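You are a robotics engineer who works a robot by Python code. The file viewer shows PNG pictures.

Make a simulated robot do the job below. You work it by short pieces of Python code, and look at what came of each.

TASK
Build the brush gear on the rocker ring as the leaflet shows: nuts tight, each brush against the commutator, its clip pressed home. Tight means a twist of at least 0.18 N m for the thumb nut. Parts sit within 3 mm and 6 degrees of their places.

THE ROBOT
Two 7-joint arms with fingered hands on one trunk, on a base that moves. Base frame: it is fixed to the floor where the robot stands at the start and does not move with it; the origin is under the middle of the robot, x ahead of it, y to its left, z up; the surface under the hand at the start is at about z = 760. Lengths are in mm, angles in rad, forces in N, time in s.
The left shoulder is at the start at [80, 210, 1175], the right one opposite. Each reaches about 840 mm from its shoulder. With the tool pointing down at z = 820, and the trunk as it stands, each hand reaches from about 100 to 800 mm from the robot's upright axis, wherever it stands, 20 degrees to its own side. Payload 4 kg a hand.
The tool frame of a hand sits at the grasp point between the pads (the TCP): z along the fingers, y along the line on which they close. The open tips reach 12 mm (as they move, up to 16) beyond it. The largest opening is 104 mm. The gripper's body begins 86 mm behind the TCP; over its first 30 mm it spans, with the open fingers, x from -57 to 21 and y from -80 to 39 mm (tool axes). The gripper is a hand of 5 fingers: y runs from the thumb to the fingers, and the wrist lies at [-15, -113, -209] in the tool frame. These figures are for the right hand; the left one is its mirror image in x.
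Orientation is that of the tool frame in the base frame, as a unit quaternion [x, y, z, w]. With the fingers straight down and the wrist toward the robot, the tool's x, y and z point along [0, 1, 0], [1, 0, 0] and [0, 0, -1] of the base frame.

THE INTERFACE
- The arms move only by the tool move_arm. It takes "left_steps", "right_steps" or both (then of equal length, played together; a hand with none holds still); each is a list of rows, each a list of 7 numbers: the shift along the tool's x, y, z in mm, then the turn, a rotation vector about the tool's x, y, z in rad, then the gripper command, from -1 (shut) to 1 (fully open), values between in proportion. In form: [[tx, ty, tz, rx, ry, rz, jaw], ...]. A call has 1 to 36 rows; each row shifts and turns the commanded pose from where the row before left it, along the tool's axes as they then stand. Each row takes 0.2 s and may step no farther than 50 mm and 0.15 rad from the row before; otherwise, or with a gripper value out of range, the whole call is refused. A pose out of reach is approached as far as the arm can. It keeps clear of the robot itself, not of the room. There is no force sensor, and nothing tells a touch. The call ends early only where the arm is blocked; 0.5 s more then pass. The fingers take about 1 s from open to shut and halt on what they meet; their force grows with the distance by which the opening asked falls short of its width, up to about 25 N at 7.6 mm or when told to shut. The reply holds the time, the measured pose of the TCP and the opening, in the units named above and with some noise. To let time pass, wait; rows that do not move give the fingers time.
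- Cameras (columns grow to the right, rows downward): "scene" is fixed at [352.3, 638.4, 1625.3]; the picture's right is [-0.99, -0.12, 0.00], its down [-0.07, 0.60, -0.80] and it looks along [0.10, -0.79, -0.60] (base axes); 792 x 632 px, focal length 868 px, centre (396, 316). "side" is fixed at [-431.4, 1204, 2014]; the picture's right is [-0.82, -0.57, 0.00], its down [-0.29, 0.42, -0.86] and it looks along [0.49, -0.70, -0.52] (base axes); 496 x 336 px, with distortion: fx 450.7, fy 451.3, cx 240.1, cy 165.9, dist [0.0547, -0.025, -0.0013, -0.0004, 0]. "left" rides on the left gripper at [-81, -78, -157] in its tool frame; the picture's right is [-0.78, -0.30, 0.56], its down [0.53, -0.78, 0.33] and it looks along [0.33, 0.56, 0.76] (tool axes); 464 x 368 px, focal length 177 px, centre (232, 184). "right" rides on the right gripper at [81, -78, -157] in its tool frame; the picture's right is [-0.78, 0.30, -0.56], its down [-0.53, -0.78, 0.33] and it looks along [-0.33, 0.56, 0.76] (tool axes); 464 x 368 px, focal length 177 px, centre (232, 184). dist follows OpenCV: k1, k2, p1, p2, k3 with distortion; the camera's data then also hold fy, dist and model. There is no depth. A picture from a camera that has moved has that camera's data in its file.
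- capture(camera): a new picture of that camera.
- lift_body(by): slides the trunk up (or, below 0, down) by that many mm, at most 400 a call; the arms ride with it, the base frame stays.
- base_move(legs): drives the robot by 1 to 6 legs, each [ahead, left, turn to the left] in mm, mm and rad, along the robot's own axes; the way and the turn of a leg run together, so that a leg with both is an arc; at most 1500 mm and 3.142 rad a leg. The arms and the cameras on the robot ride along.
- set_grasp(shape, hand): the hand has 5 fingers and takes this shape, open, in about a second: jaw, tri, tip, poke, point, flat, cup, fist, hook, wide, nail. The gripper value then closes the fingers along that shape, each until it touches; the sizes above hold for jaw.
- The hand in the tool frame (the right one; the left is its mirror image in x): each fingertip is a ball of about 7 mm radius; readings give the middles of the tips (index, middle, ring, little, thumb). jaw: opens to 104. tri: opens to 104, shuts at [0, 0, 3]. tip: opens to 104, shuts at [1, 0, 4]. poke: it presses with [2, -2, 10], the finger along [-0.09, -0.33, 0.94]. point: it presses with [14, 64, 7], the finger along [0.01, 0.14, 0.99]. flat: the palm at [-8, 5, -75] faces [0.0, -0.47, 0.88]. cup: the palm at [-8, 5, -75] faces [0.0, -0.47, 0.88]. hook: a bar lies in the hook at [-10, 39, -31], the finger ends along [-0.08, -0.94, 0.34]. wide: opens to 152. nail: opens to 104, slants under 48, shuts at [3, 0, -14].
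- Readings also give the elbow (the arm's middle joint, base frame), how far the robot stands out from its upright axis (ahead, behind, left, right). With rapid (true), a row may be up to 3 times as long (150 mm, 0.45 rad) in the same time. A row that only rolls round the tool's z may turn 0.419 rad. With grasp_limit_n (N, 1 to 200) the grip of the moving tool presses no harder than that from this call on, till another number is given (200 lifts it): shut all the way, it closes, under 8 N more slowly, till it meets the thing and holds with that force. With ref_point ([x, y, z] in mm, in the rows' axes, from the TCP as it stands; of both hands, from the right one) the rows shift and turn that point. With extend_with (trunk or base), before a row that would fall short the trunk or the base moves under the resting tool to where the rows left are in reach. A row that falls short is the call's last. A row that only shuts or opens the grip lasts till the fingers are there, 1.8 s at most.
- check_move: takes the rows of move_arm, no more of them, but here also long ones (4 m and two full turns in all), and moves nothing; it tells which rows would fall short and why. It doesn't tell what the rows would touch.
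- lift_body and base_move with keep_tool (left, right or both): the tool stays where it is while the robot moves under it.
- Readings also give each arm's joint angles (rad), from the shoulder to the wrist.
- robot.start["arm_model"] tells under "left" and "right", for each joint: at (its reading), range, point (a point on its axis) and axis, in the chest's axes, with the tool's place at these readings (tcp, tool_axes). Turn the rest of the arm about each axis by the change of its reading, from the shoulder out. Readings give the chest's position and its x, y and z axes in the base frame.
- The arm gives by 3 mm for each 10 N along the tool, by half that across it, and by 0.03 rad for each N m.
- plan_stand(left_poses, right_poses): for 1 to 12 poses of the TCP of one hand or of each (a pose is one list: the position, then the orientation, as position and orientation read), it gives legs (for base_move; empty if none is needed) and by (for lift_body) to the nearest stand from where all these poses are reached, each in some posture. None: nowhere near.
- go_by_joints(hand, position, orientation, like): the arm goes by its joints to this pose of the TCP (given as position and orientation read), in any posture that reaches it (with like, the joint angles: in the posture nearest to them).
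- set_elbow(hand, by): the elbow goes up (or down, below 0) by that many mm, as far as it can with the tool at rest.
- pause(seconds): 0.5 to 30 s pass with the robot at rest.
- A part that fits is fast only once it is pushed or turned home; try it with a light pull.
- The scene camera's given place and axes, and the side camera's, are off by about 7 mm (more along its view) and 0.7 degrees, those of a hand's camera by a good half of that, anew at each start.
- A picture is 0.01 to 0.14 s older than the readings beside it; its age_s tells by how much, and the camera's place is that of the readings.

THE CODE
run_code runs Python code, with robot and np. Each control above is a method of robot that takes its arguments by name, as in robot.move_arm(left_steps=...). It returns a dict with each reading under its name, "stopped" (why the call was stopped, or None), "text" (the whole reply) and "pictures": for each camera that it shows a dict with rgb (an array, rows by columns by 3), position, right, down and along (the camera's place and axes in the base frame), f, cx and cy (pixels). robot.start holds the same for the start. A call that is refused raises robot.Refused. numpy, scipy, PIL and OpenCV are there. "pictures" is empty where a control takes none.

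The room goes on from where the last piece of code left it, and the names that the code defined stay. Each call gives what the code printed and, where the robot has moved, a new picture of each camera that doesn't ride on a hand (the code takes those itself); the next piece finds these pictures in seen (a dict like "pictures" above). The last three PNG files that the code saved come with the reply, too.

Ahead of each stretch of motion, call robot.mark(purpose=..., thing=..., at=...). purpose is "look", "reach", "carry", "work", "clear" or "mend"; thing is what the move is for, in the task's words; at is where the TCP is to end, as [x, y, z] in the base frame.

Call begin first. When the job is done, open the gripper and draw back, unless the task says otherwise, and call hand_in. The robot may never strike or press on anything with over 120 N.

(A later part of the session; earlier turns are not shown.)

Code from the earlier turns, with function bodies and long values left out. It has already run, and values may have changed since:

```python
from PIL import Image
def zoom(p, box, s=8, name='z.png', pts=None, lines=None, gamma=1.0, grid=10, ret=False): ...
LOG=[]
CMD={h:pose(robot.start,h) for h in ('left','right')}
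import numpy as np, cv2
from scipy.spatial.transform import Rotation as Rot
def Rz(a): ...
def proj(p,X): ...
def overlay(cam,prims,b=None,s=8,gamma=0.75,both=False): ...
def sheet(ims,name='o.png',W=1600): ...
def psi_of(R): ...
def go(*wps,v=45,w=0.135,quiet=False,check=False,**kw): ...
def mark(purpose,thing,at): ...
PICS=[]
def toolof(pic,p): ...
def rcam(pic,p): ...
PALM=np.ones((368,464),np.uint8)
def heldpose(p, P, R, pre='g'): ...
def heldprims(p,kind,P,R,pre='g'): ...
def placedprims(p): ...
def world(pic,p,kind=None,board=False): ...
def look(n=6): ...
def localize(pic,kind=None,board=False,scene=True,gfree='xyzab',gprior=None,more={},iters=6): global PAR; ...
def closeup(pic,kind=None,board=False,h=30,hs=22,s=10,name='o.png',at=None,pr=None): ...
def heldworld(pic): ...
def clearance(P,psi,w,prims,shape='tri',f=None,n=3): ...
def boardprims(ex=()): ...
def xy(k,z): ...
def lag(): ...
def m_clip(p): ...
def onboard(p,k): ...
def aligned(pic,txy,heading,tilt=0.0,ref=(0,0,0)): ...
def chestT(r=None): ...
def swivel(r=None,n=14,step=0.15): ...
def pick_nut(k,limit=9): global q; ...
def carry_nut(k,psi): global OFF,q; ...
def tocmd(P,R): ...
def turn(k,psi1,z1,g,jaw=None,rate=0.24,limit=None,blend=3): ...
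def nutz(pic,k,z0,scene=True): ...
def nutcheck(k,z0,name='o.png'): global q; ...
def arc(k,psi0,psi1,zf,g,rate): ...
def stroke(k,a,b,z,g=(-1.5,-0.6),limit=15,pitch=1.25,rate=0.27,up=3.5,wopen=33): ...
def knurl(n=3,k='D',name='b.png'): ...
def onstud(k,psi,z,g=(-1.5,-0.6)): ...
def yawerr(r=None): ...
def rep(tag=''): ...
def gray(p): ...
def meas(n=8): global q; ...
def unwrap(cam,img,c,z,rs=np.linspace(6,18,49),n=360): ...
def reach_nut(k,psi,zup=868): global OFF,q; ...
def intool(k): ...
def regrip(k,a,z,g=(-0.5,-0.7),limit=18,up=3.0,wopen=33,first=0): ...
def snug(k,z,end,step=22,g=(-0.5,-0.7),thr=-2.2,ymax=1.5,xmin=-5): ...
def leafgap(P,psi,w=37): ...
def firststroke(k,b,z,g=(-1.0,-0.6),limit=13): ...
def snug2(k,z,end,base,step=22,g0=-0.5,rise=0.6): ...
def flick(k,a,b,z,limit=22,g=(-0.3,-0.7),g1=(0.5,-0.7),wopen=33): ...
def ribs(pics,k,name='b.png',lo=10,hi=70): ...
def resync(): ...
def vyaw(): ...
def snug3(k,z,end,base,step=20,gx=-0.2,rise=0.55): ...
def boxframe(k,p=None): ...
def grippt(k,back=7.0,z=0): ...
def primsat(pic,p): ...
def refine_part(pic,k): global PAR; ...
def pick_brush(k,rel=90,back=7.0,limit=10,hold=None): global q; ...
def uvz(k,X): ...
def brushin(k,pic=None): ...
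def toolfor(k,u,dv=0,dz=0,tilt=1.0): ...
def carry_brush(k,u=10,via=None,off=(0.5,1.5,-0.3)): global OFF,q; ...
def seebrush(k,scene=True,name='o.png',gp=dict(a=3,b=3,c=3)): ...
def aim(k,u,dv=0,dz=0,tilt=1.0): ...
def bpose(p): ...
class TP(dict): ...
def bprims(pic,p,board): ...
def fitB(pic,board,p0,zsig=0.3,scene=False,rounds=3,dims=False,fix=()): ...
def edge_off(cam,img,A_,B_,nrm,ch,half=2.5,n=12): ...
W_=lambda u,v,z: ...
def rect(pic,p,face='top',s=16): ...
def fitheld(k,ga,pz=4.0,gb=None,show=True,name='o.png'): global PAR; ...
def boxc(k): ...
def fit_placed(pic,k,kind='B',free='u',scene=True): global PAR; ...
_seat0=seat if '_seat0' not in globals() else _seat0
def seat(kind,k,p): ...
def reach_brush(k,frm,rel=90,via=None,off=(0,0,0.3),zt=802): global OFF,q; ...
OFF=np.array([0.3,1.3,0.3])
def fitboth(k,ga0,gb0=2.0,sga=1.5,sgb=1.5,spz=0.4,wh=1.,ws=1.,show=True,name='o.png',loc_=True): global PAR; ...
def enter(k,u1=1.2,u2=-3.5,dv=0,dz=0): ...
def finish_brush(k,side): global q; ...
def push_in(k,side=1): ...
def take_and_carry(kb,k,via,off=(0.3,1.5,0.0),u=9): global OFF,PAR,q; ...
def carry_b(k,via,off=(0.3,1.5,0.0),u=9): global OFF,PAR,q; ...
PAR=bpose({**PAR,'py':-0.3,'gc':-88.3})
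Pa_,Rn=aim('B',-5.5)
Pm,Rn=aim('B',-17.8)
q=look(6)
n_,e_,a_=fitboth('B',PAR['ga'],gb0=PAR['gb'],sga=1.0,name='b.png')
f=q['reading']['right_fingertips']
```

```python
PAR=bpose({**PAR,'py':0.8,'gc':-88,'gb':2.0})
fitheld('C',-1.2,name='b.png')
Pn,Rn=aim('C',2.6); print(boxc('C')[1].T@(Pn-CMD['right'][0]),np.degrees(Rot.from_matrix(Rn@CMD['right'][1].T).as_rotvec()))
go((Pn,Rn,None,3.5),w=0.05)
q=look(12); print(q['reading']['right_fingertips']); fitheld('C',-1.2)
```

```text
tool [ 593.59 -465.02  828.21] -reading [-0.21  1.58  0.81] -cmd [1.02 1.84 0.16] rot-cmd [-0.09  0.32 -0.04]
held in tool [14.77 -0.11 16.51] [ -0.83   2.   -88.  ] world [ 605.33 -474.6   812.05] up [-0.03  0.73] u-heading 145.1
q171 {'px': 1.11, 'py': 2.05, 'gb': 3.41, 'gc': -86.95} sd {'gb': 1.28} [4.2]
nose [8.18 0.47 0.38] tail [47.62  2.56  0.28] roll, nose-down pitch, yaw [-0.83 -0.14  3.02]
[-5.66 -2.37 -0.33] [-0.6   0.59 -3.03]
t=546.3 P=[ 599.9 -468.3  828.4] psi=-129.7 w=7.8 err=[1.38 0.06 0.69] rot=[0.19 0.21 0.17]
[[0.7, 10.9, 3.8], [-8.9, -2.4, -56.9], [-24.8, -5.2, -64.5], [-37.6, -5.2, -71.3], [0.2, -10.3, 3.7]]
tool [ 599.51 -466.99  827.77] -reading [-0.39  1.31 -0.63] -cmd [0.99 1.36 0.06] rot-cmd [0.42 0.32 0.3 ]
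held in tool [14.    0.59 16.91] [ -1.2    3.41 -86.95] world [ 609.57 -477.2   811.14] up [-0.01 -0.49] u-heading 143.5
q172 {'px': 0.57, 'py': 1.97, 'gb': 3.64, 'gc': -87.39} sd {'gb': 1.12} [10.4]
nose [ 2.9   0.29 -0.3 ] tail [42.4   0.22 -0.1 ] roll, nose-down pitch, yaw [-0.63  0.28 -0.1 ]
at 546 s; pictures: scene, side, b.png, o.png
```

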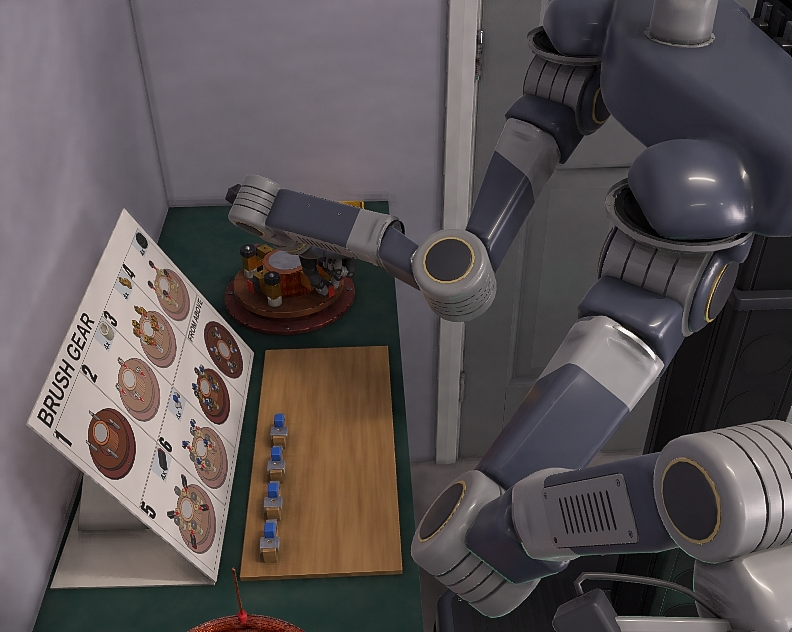

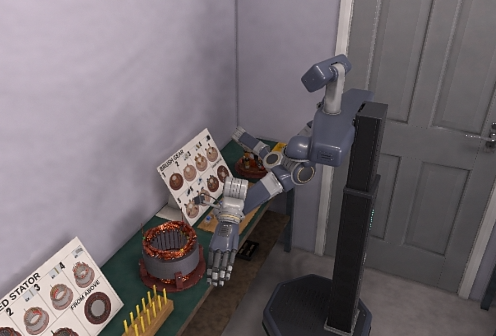

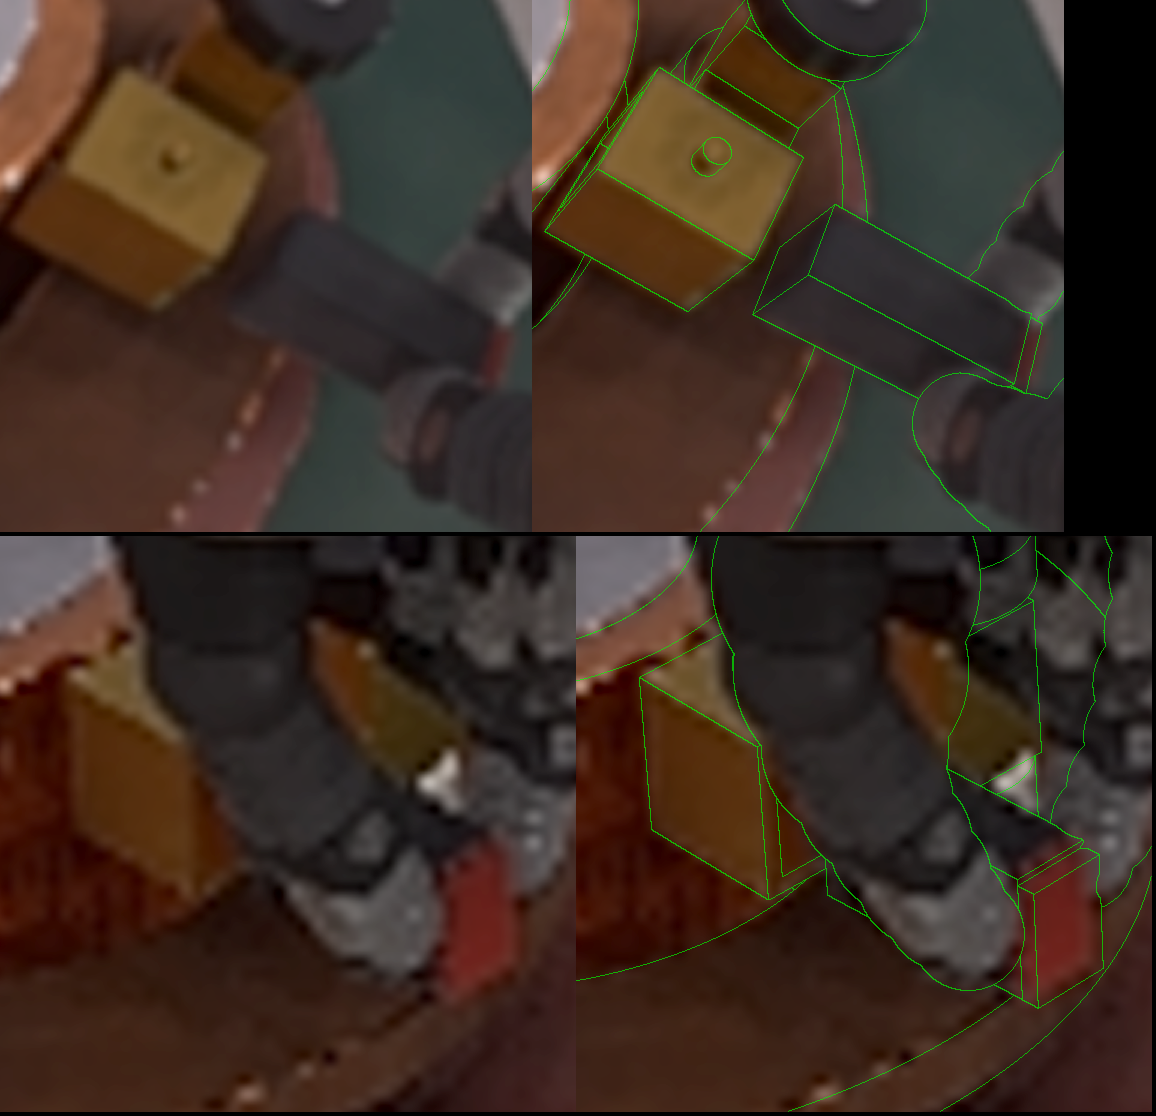

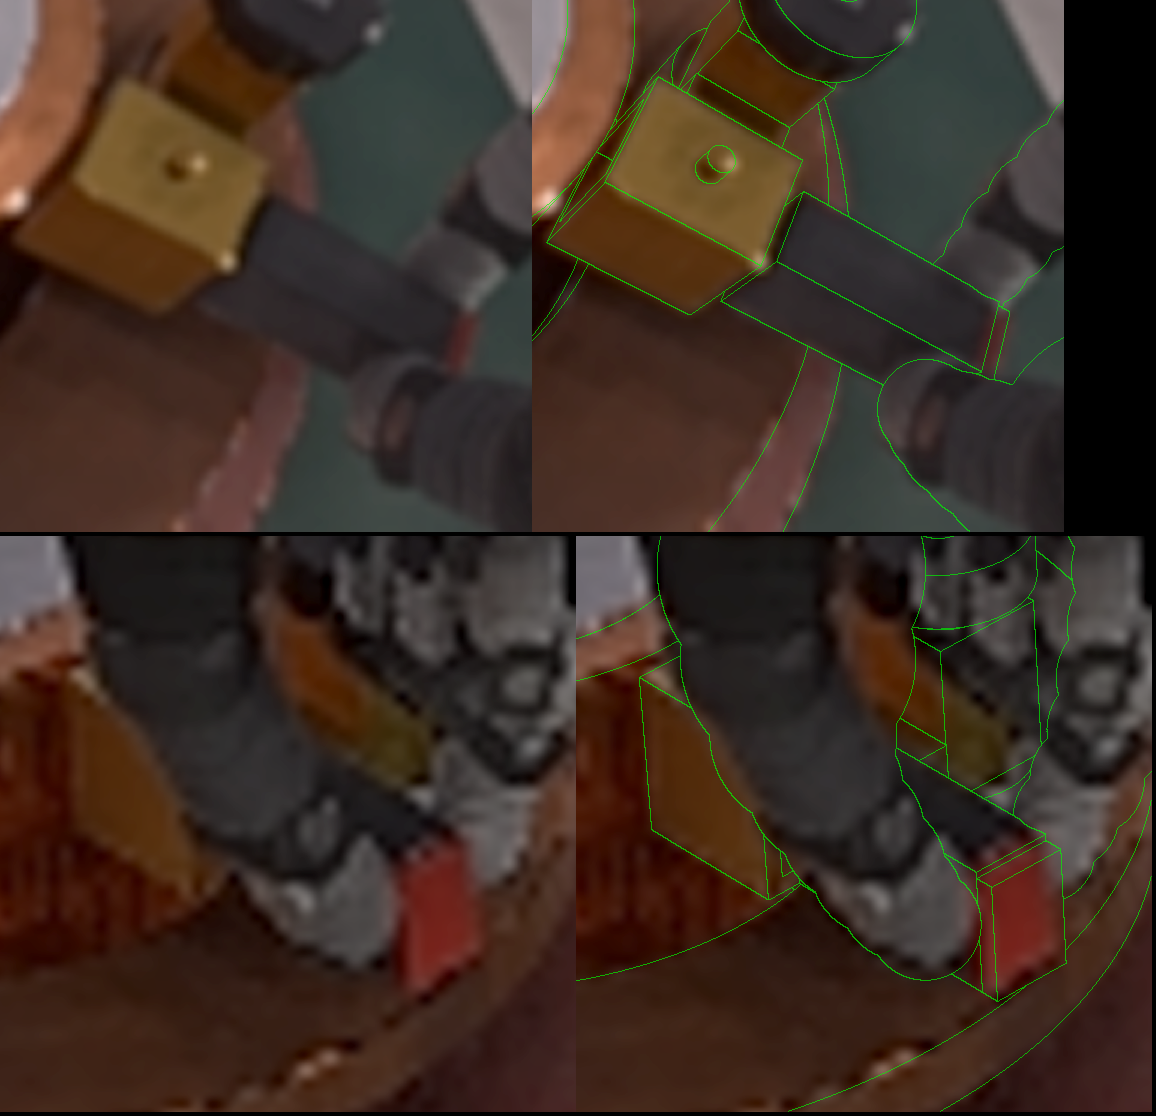

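```python
fitheld('C',-1.2,pz=3.55,gb=3.0,show=False)
enter('C')
q=look(10); print(q['reading']['right_fingertips']); fitheld('C',-1.2,pz=3.55,gb=3.0)
```

```text
tool [ 599.54 -466.99  827.83] -reading [-0.36  1.31 -0.57] -cmd [1.02 1.37 0.12] rot-cmd [0.44 0.35 0.29]
held in tool [13.46  0.56 16.91] [ -1.2    3.64 -87.39] world [ 609.19 -476.83  811.18] up [-0.12 -0.69] u-heading 143.1
q172 {'px': 0.65, 'py': 1.7, 'gc': -87.5} sd {} [10.4]
nose [2.79 0.08 0.16] tail [42.29 -0.07  0.4 ] roll, nose-down pitch, yaw [ 0.01  0.34 -0.22]
step [-1.54  0.04 -0.36] [-0.2  -0.28  0.22]
t=547.5 P=[ 604.1 -472.1  826.9] psi=-129.7 w=7.8 err=[ 0.61  0.03 -0.45] rot=[-0.17 -0.04 -0.03]
[[0.7, 10.9, 3.8], [-8.9, -2.4, -56.9], [-24.8, -5.2, -64.5], [-37.6, -5.2, -71.3], [0.2, -10.3, 3.7]]
tool [ 603.22 -470.31  827.06] -reading [-0.88  1.79  0.16] -cmd [-0.28  1.82 -0.29] rot-cmd [0.09 0.12 0.04]
held in tool [13.55  0.45 16.47] [ -1.2   3.  -87.5] world [ 613.15 -480.27  811.02] up [-0.23  0.35] u-heading 142.9
q173 {'px': 1.17, 'py': 1.69, 'gc': -85.6} sd {} [5.7]
nose [-2.73 -0.51 -0.16] tail [36.75  0.63 -0.43] roll, nose-down pitch, yaw [ 0.15 -0.39  1.66]
at 547 s; pictures: scene, side, o.png
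```

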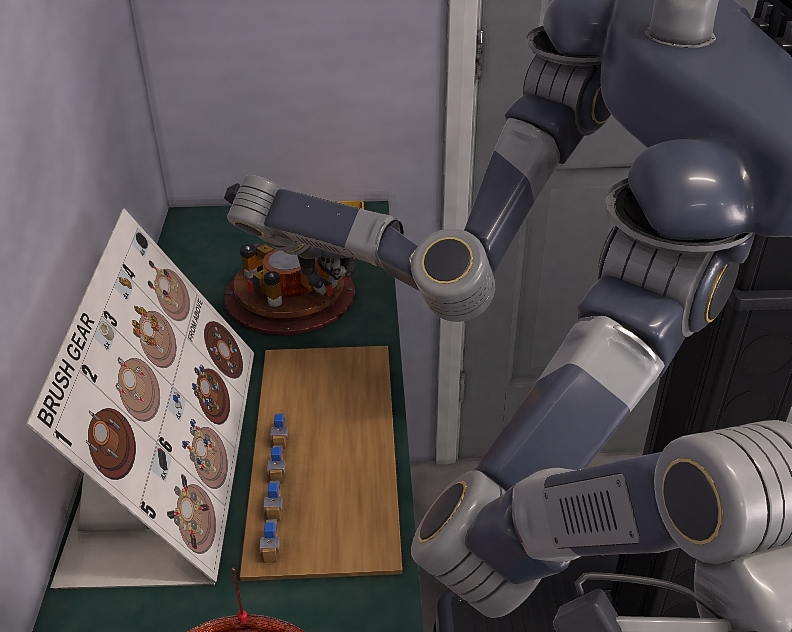

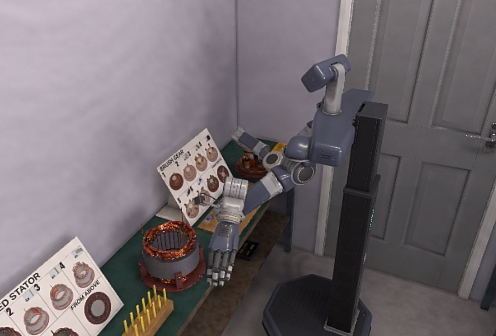

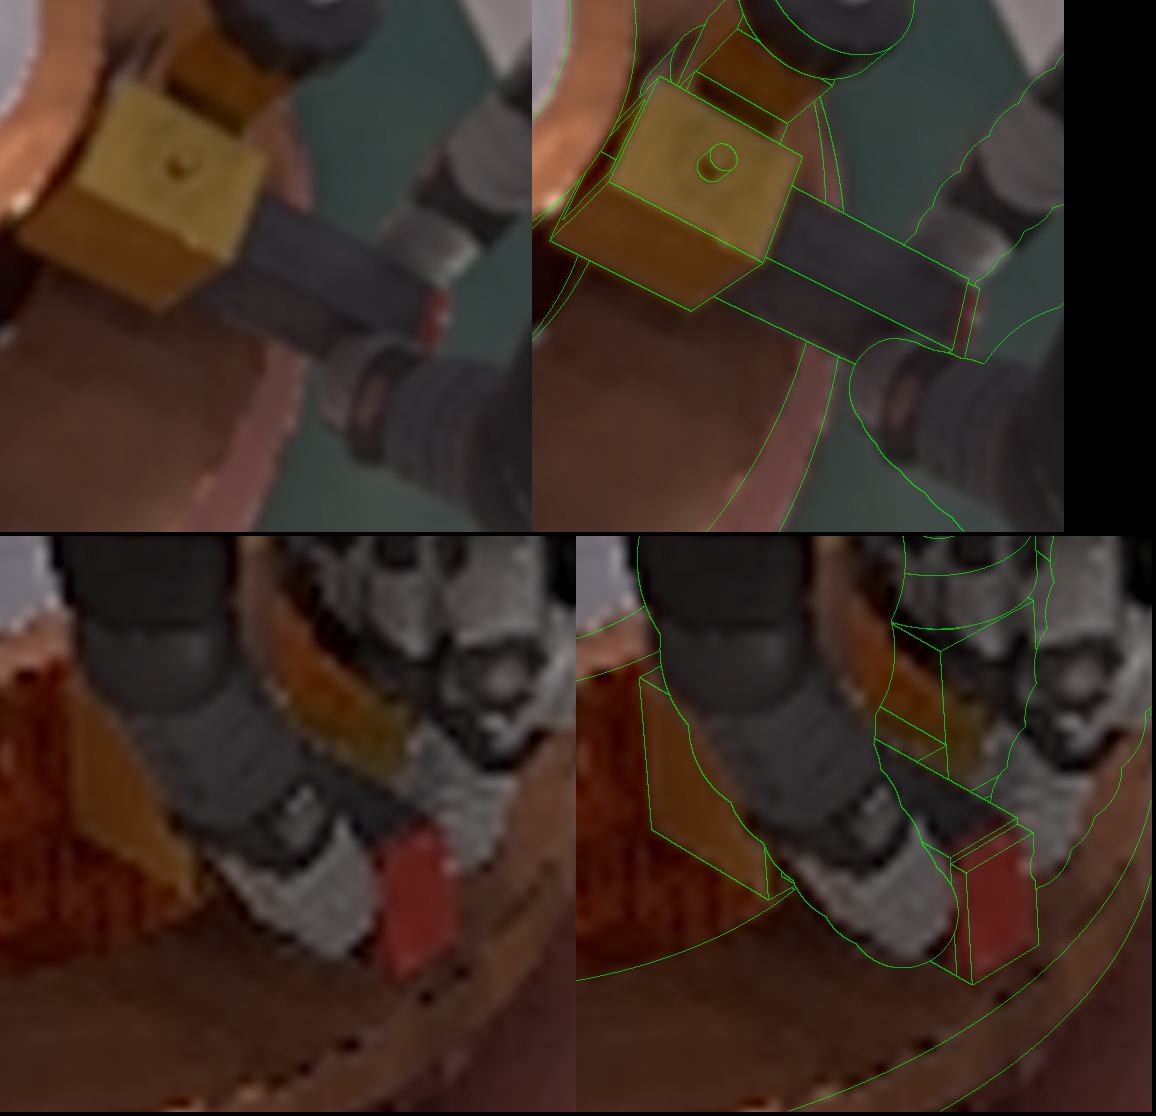

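```python
import inspect
PAR=bpose({**PAR,'gc':-87}); Pm,Rn=aim('C',-17.5); print(Pm,psi_of(Rn),CMD['right'][0])
mark('carry','brush',Pm+OFF)
go((Pm,Rn,None,4.5),w=0.04); q=look(6); fitheld('C',-1.2,pz=3.55,gb=3.0); print(lag())
```

```text
[ 615.61 -480.67  827.75] -129.9082892753053 [ 603.49 -472.13  827.35]
t=548.6 P=[ 616.4 -480.8  827.5] psi=-129.6 w=7.8 err=[ 0.79 -0.13 -0.25] rot=[-0.01 -0.21  0.36]
tool [ 616.16 -479.16  826.99] -reading [-0.24  1.64 -0.51] -cmd [ 0.55  1.51 -0.75] rot-cmd [ 0.18 -0.06  0.35]
held in tool [14.05  0.33 16.47] [ -1.2   3.  -87. ] world [ 626.56 -489.2   810.88] up [-0.17 -0.09] u-heading 143.5
q174 {'px': 1.15, 'py': 1.69, 'gc': -86.42} sd {} [5.5]
nose [-18.35  -0.78  -0.42] tail [21.14 -0.17 -0.48] roll, nose-down pitch, yaw [-0.17 -0.09  0.88]
[ 0.79 -0.13 -0.25]
at 549 s; pictures: scene, side, o.png
```

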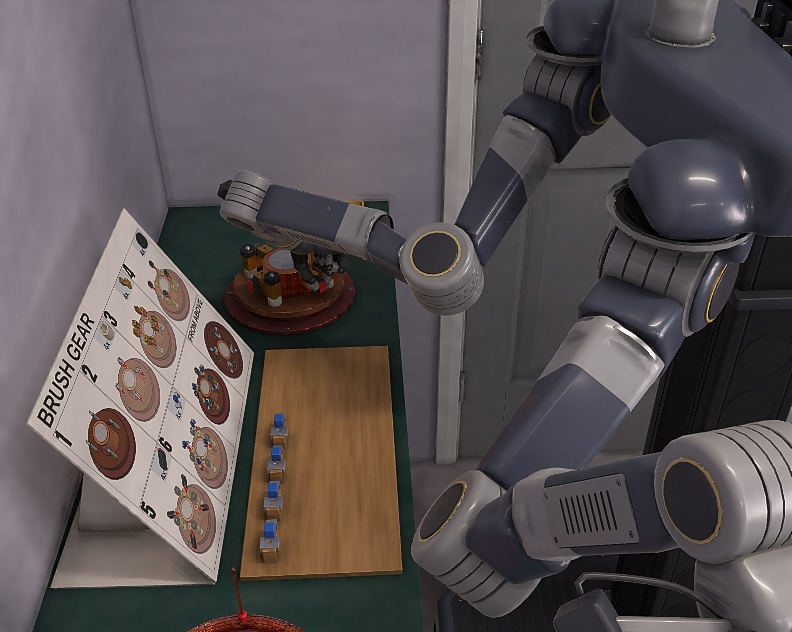

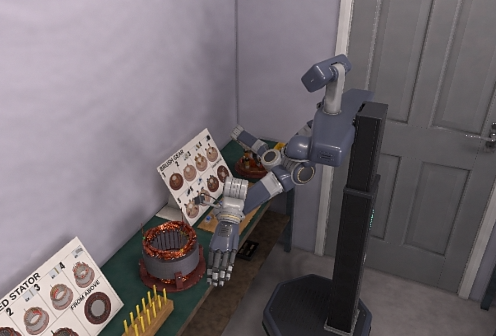

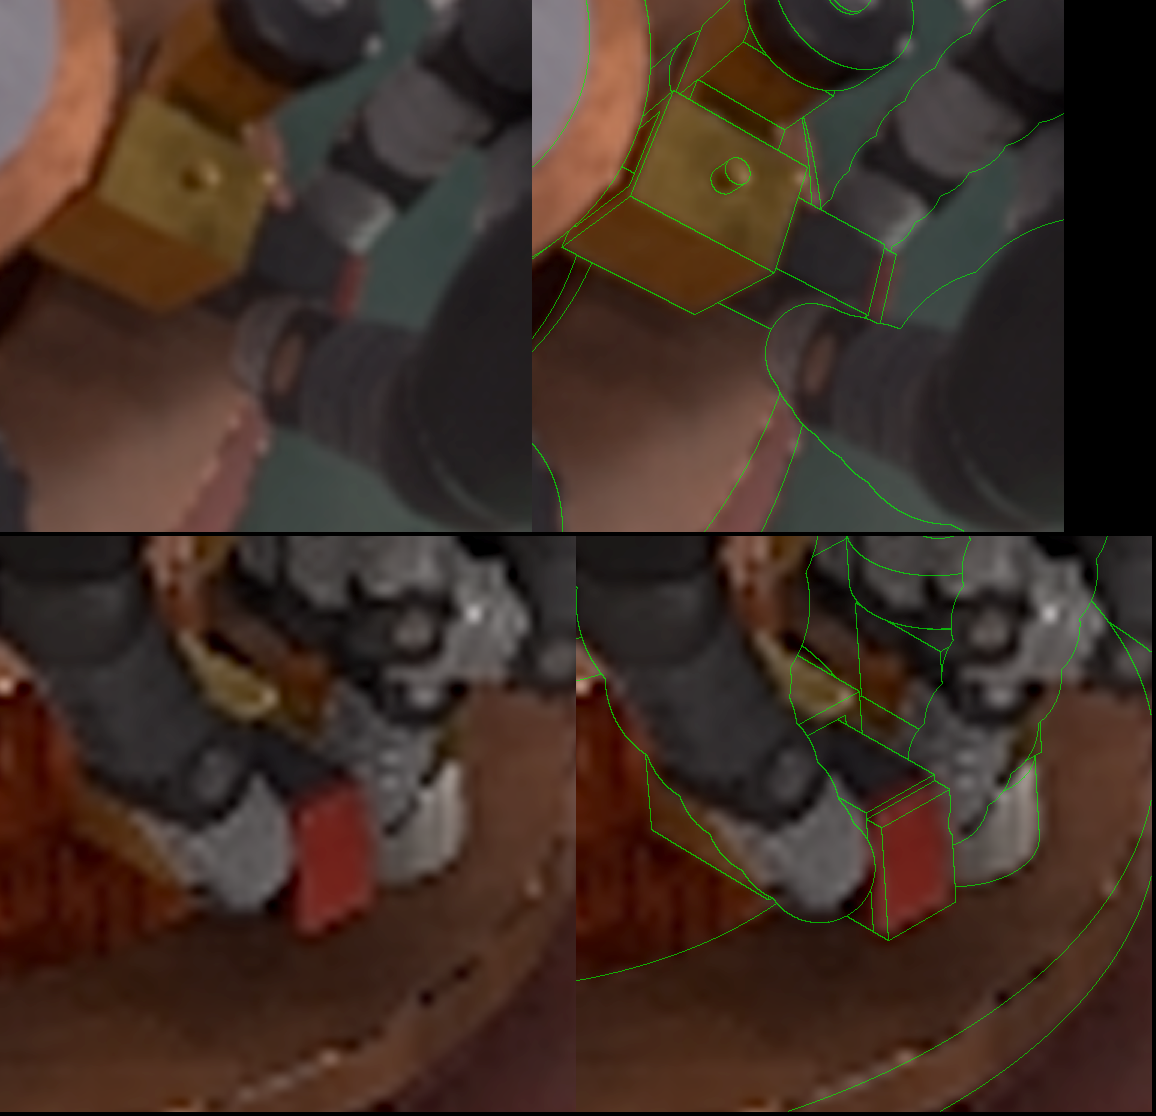

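```python
finish_brush('C',1)
```

```text
t=550.1 P=[ 616.4 -480.6  827.6] psi=-129.6 w=21.6 err=[ 0.79  0.07 -0.15] rot=[-0.26 -0.24  0.37]
t=552.2 P=[ 618.4 -473.   823.5] psi=-129.8 w=8.4 err=[-0.01  1.87 -2.27] rot=[-0.1   0.4   0.14]
[[1.3, 9.3, 4.1], [-9.1, -3.8, -46.8], [-25.0, -6.8, -55.4], [-36.5, -8.1, -63.0], [0.0, -10.7, 2.7]]
tool [ 617.16 -471.28  825.01] -reading [-1.24  1.72  1.51] -cmd [-1.25  3.59 -0.76] rot-cmd [0.22 0.42 0.21]
{'BCdu': -0.51}
index in box frame [18.83  0.28 -0.1 ] lag along u 2.6901664343175797
at 552 s; pictures: scene, side, o.png
```

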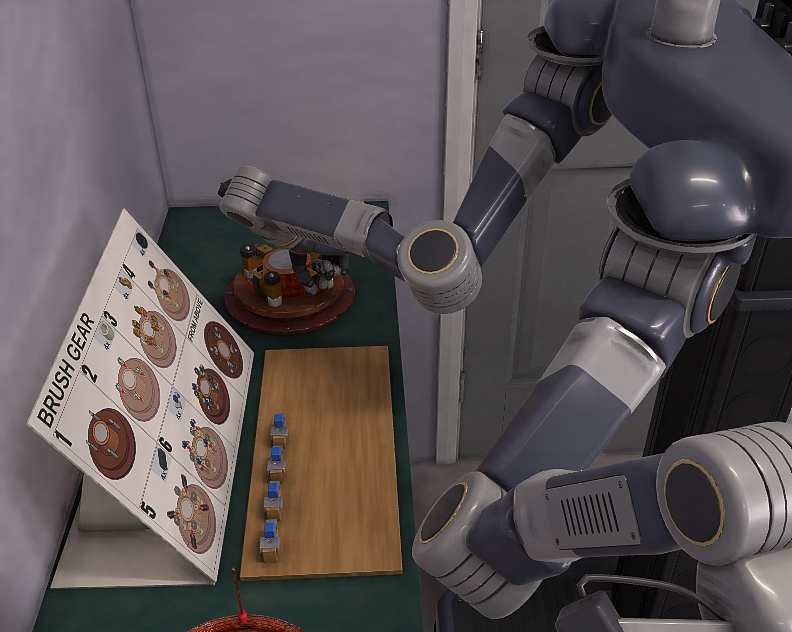

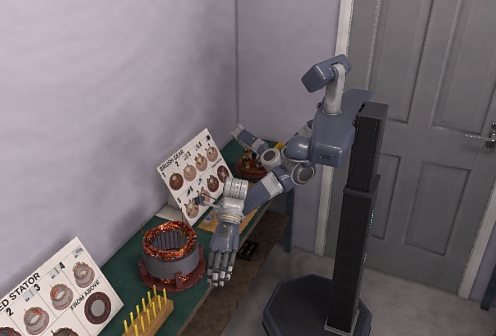

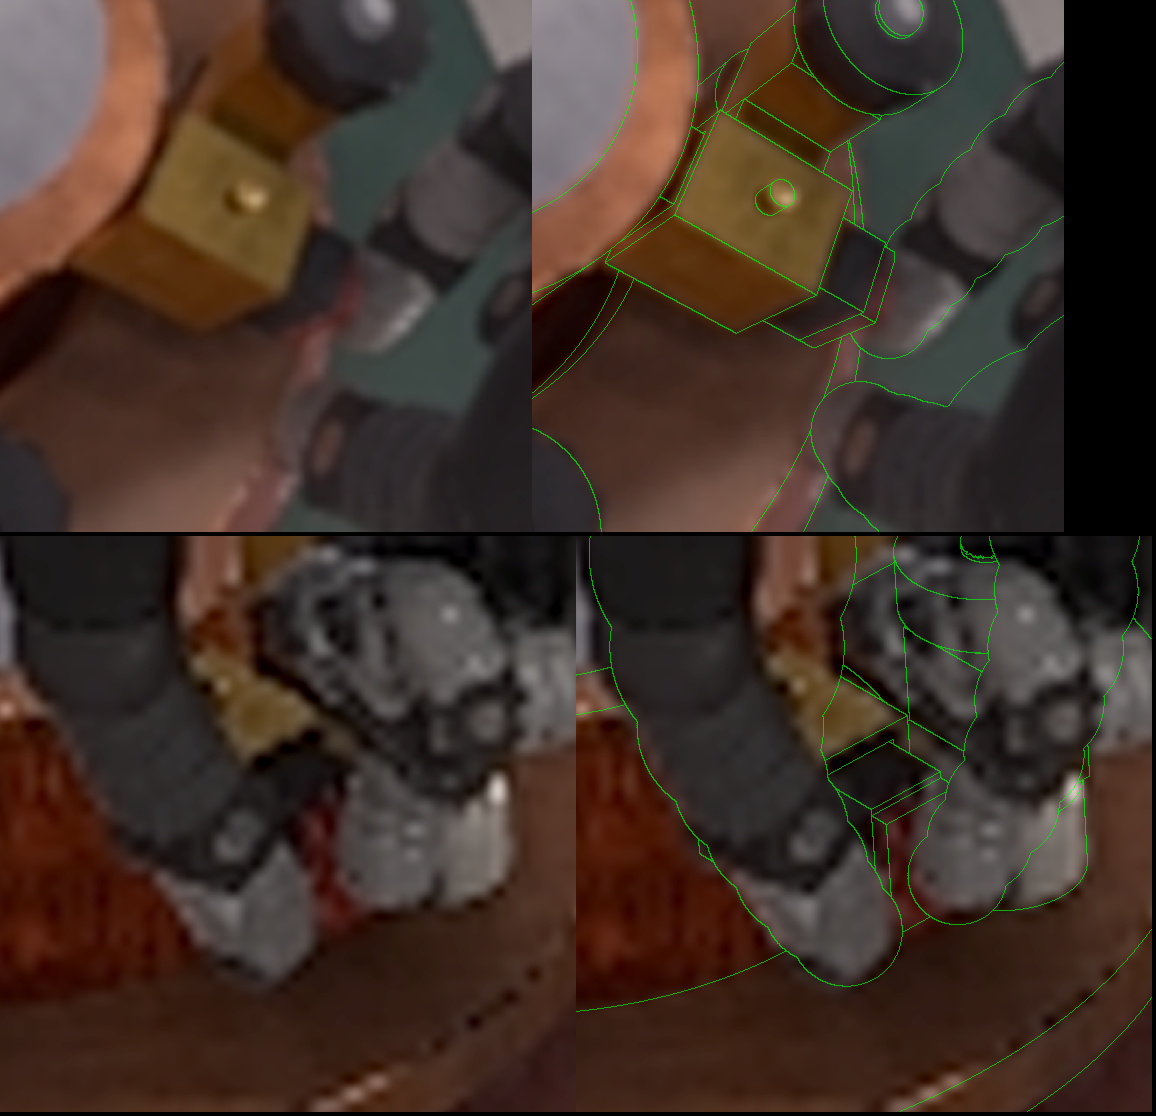

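```python
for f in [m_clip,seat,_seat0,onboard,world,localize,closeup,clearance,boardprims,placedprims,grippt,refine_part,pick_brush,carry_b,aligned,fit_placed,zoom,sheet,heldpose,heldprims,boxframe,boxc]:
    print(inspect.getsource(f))
import glob,os
print(sorted(glob.glob('*.png')))
```

```text
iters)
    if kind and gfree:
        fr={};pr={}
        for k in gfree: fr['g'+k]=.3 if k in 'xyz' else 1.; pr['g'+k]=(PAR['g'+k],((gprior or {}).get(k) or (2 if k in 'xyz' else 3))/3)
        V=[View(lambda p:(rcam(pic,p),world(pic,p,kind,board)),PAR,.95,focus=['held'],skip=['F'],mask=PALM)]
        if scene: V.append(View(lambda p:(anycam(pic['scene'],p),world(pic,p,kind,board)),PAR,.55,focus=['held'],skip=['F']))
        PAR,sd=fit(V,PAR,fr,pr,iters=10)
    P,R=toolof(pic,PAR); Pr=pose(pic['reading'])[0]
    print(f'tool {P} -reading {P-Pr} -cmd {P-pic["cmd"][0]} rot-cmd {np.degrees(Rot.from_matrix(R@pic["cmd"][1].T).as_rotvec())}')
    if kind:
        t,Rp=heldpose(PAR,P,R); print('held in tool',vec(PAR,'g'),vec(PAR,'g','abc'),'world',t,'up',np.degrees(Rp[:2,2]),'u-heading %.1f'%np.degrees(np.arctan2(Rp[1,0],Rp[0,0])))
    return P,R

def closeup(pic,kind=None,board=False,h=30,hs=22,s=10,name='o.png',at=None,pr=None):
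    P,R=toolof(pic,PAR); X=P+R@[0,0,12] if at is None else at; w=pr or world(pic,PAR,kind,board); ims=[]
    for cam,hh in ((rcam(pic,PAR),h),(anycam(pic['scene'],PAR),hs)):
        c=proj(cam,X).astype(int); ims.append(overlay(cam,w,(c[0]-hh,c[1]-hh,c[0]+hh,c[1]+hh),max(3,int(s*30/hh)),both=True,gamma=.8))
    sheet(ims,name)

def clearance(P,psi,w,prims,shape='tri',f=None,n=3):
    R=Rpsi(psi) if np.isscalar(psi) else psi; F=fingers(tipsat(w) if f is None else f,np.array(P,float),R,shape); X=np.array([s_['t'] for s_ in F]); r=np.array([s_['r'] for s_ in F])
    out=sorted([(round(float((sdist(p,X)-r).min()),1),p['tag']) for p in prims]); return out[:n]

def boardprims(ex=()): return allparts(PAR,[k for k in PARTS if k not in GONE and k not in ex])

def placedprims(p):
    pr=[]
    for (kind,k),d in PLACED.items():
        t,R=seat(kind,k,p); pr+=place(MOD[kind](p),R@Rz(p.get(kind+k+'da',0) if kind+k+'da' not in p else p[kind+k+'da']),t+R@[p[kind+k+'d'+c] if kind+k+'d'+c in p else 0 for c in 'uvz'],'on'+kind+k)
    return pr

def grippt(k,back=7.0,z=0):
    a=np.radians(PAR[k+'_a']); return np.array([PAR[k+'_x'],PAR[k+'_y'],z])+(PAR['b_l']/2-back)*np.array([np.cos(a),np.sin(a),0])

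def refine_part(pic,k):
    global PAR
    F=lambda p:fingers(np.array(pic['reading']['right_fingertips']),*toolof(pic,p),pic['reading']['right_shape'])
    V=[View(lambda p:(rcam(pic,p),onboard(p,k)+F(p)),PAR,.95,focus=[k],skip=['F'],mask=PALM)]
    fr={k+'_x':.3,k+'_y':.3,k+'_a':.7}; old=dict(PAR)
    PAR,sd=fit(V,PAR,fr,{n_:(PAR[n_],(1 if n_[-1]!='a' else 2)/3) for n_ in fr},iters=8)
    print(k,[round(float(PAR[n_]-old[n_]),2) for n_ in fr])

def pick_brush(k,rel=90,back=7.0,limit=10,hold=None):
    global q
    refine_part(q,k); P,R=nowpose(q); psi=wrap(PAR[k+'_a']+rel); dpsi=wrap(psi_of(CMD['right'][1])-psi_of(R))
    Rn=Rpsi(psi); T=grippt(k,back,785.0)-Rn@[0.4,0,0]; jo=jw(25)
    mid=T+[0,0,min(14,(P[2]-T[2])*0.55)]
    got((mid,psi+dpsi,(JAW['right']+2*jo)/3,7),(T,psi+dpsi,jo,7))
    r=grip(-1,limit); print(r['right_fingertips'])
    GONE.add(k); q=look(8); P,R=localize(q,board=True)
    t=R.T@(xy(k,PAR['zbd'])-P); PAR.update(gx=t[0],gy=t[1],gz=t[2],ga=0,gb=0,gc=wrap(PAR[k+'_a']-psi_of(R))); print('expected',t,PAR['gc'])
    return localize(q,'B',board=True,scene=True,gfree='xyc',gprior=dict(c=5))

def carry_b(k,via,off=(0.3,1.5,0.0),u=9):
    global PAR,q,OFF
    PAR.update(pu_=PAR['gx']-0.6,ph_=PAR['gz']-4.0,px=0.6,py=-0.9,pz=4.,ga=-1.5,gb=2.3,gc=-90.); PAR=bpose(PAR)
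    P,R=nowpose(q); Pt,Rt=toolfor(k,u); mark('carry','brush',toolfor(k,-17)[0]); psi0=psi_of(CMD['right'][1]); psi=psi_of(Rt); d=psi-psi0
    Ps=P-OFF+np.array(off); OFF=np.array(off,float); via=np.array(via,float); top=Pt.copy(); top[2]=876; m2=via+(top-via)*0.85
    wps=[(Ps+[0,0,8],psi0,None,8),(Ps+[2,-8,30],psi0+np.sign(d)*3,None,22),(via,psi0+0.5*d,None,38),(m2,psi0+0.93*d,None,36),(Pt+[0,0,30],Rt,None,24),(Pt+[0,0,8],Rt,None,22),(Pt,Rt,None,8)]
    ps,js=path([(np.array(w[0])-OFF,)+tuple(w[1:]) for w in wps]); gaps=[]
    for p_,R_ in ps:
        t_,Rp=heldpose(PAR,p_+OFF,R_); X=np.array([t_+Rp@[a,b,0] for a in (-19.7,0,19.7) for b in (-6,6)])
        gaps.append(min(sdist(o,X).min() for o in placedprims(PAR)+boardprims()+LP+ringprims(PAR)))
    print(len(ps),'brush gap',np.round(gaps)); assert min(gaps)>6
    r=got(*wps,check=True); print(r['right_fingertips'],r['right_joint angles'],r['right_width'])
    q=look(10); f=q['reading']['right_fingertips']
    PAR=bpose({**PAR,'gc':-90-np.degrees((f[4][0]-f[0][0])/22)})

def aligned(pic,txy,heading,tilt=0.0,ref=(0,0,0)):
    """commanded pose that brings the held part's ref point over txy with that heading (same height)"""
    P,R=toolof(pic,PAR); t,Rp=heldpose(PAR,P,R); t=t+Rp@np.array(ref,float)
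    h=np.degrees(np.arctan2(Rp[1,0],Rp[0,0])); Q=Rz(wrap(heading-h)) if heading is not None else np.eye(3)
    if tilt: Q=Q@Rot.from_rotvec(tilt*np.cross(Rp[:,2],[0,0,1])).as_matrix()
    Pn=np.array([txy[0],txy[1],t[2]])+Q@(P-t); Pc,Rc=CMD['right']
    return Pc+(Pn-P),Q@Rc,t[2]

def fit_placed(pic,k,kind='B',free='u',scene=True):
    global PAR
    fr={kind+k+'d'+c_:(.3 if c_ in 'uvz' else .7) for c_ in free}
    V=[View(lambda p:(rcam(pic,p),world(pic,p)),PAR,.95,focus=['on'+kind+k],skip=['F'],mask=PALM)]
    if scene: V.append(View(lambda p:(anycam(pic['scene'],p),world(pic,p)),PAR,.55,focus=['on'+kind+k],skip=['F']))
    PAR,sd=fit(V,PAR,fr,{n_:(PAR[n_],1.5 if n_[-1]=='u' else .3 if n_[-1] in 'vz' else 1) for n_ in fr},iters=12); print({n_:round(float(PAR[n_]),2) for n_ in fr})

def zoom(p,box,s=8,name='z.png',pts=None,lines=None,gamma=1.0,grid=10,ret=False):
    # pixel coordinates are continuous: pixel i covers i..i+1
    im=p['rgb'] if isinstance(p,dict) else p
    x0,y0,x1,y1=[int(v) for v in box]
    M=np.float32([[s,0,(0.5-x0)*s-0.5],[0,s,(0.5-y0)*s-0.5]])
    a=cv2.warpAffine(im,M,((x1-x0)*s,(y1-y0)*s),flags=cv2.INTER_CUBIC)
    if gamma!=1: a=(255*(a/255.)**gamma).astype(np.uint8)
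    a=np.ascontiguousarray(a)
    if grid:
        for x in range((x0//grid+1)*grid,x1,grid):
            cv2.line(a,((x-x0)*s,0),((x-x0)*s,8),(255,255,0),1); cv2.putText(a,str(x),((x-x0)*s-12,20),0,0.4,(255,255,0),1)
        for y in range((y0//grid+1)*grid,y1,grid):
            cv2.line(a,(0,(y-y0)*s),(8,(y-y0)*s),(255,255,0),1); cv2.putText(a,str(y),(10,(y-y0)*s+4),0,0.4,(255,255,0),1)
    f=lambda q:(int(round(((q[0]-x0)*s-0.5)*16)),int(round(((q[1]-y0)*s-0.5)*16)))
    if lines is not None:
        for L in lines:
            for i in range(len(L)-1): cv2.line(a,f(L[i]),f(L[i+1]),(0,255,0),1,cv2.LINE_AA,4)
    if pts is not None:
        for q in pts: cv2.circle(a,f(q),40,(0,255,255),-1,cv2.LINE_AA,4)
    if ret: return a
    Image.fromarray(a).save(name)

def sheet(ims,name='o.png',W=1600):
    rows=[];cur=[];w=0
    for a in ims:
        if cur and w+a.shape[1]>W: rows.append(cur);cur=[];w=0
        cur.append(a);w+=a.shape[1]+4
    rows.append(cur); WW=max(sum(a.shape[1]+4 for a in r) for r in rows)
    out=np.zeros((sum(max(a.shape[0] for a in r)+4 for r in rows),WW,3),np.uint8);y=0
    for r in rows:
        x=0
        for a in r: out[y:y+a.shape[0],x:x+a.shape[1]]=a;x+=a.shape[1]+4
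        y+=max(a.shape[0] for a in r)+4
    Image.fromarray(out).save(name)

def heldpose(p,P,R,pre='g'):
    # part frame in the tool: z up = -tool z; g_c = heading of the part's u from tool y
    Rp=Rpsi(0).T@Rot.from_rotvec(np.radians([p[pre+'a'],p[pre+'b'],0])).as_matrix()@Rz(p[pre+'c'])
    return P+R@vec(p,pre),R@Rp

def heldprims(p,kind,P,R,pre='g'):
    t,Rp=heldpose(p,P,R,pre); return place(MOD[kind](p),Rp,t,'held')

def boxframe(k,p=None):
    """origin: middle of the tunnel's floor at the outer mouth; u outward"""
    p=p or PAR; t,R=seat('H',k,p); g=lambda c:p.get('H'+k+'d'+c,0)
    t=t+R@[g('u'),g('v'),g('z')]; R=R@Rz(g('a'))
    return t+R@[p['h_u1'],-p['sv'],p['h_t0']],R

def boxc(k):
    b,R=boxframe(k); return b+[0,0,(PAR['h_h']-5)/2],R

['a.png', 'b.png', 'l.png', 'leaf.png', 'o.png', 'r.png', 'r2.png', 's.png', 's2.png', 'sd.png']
at 552 s; pictures: none, as the robot has not moved
```

View /leaf.png

```text
The path /leaf.png does not exist. Please provide a valid path.
```

```python
print(os.getcwd()); print(type(PICS),len(PICS)); 
print(list(PICS.keys())[:200] if isinstance(PICS,dict) else '')
Image.open('leaf.png').save('a.png')
# closest views of each clip
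rows=[]
for n_,pic in PICS.items():
    try:
        cam=rcam(pic,PAR)
    except Exception as e: continue
    for k in ['K1','K2','K3','K4']:
        X=xy(k,795); d=X-cam['position']; px=proj(cam,X)
        if d@cam['along']>30 and 15<px[0]<450 and 15<px[1]<350 and not PALM[int(px[1]),int(px[0])]: rows.append((round(np.linalg.norm(d)),n_,k,np.round(px),round(psi_of(toolof(pic,PAR)[1]))))
rows.sort(key=lambda r:r[0]); print(rows[:30])
```

```text
/workdir/runs/start0
<class 'list'> 170

Traceback (most recent call last):
  File "code161", line 6, in <module>
    for n_,pic in PICS.items():
                  ^^^^^^^^^^
AttributeError: 'list' object has no attribute 'items'
at 552 s; pictures: a.png
```

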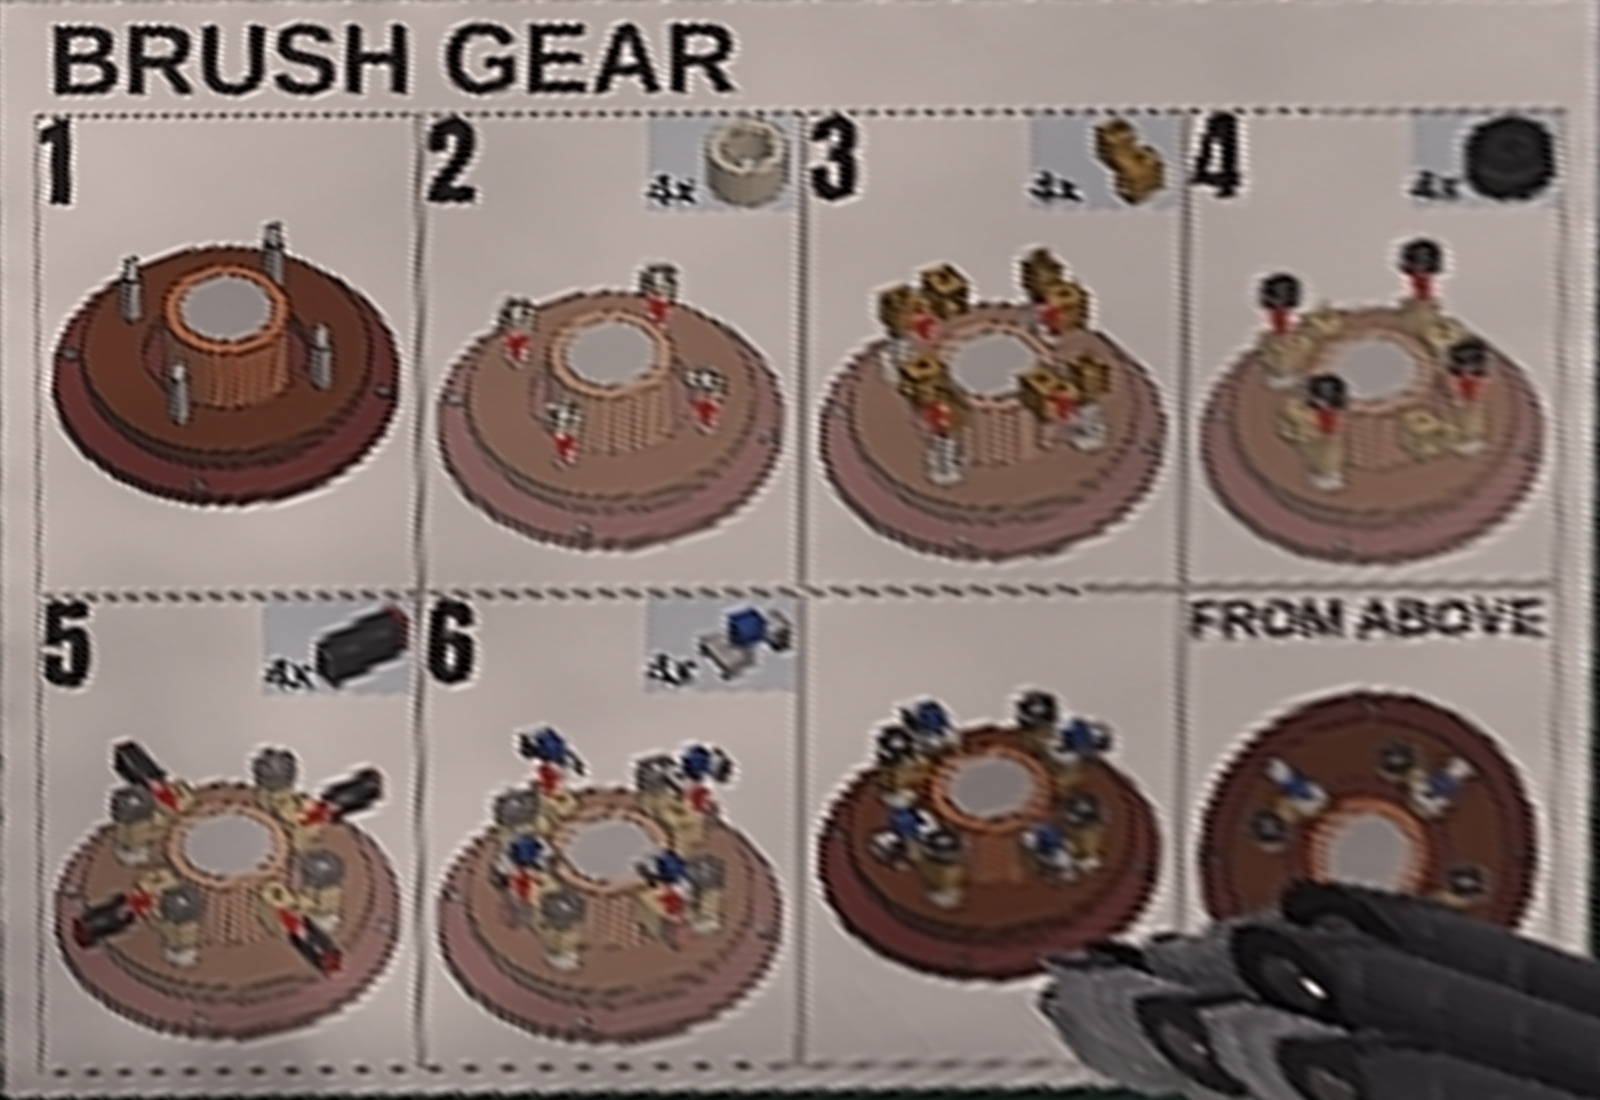

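```python
rows=[]
for i_,pic in enumerate(PICS):
    try:
        cam=rcam(pic,PAR)
    except Exception as e: continue
    for k in ['K1','K2','K3','K4']:
        X=xy(k,795); d=X-cam['position']; px=proj(cam,X)
        if d@cam['along']>30 and 15<px[0]<450 and 15<px[1]<350 and not PALM[int(px[1]),int(px[0])]: rows.append((round(np.linalg.norm(d)),i_,pic['name'],k,np.round(px),round(psi_of(toolof(pic,PAR)[1])),np.round(d)))
rows.sort(key=lambda r:r[0])
for r_ in rows[:30]: print(r_)
ims=[]
for r_ in rows[:12]:
    pic=PICS[r_[1]]; cam=rcam(pic,PAR); k=r_[3]; c=proj(cam,xy(k,792)+Rz(PAR[k+'_a'])@[12,0,0]).astype(int); h=32
    ims.append(overlay(cam,onboard(PAR,k),(c[0]-h,c[1]-h,c[0]+h,c[1]+h),6,both=True,gamma=.8))
sheet(ims)
```

```text
(247, 28, 'q34', 'K2', array([269., 175.]), 3, array([ 163., -105., -152.]))
(251, 41, 'q47', 'K4', array([269., 175.]), 5, array([ 171., -101., -154.]))
(252, 23, 'q29', 'K3', array([277., 186.]), 9, array([ 170., -105., -154.]))
(263, 22, 'q28', 'K3', array([269., 189.]), 8, array([ 171., -106., -170.]))
(264, 19, 'q25', 'K4', array([303., 219.]), 88, array([ 185.,  119., -146.]))
(272, 18, 'q24', 'K4', array([298., 221.]), 88, array([ 187.,  119., -157.]))
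(285, 28, 'q34', 'K3', array([299., 194.]), 3, array([ 174., -166., -152.]))
(285, 164, 'q170', 'K2', array([281., 154.]), 11, array([ 228.,  -83., -151.]))
(286, 140, 'q146', 'K4', array([282., 154.]), 10, array([ 228.,  -87., -148.]))
(286, 157, 'q163', 'K3', array([282., 154.]), 9, array([ 228.,  -89., -149.]))
(289, 23, 'q29', 'K4', array([306., 208.]), 9, array([ 180., -167., -154.]))
(291, 19, 'q25', 'K3', array([301., 180.]), 88, array([ 175.,  181., -146.]))
(294, 163, 'q169', 'K2', array([275., 157.]), 10, array([ 229.,  -87., -163.]))
(296, 141, 'q147', 'K4', array([273., 160.]), 10, array([ 228.,  -87., -167.]))
(297, 15, 'q21', 'K4', array([299., 169.]), 100, array([ 123.,  227., -146.]))
(297, 156, 'q162', 'K3', array([275., 157.]), 8, array([ 228.,  -93., -166.]))
(298, 18, 'q24', 'K3', array([296., 182.]), 88, array([ 177.,  181., -157.]))
(298, 27, 'q33', 'K3', array([287., 197.]), 3, array([ 176., -165., -175.]))
(300, 22, 'q28', 'K4', array([297., 209.]), 8, array([ 181., -168., -170.]))
(301, 139, 'q145', 'K4', array([269., 161.]), 10, array([ 230.,  -85., -175.]))
(302, 14, 'q20', 'K4', array([292., 172.]), 100, array([ 123.,  226., -158.]))
(317, 164, 'q170', 'K3', array([306., 177.]), 11, array([ 239., -144., -151.]))
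(318, 157, 'q163', 'K4', array([308., 176.]), 9, array([ 238., -151., -149.]))
(323, 47, 'q53', 'K4', array([299., 150.]), 110, array([  62.,  282., -146.]))
(325, 46, 'q52', 'K4', array([291., 154.]), 110, array([  60.,  277., -159.]))
(325, 163, 'q169', 'K3', array([300., 178.]), 10, array([ 240., -148., -163.]))
(326, 19, 'q25', 'K2', array([299., 148.]), 88, array([ 164.,  242., -146.]))
(329, 156, 'q162', 'K4', array([301., 178.]), 8, array([ 238., -155., -166.]))
(330, 28, 'q34', 'K4', array([324., 210.]), 3, array([ 184., -228., -152.]))
(333, 18, 'q24', 'K2', array([294., 152.]), 88, array([ 166.,  242., -157.]))
at 552 s; pictures: none, as the robot has not moved
```

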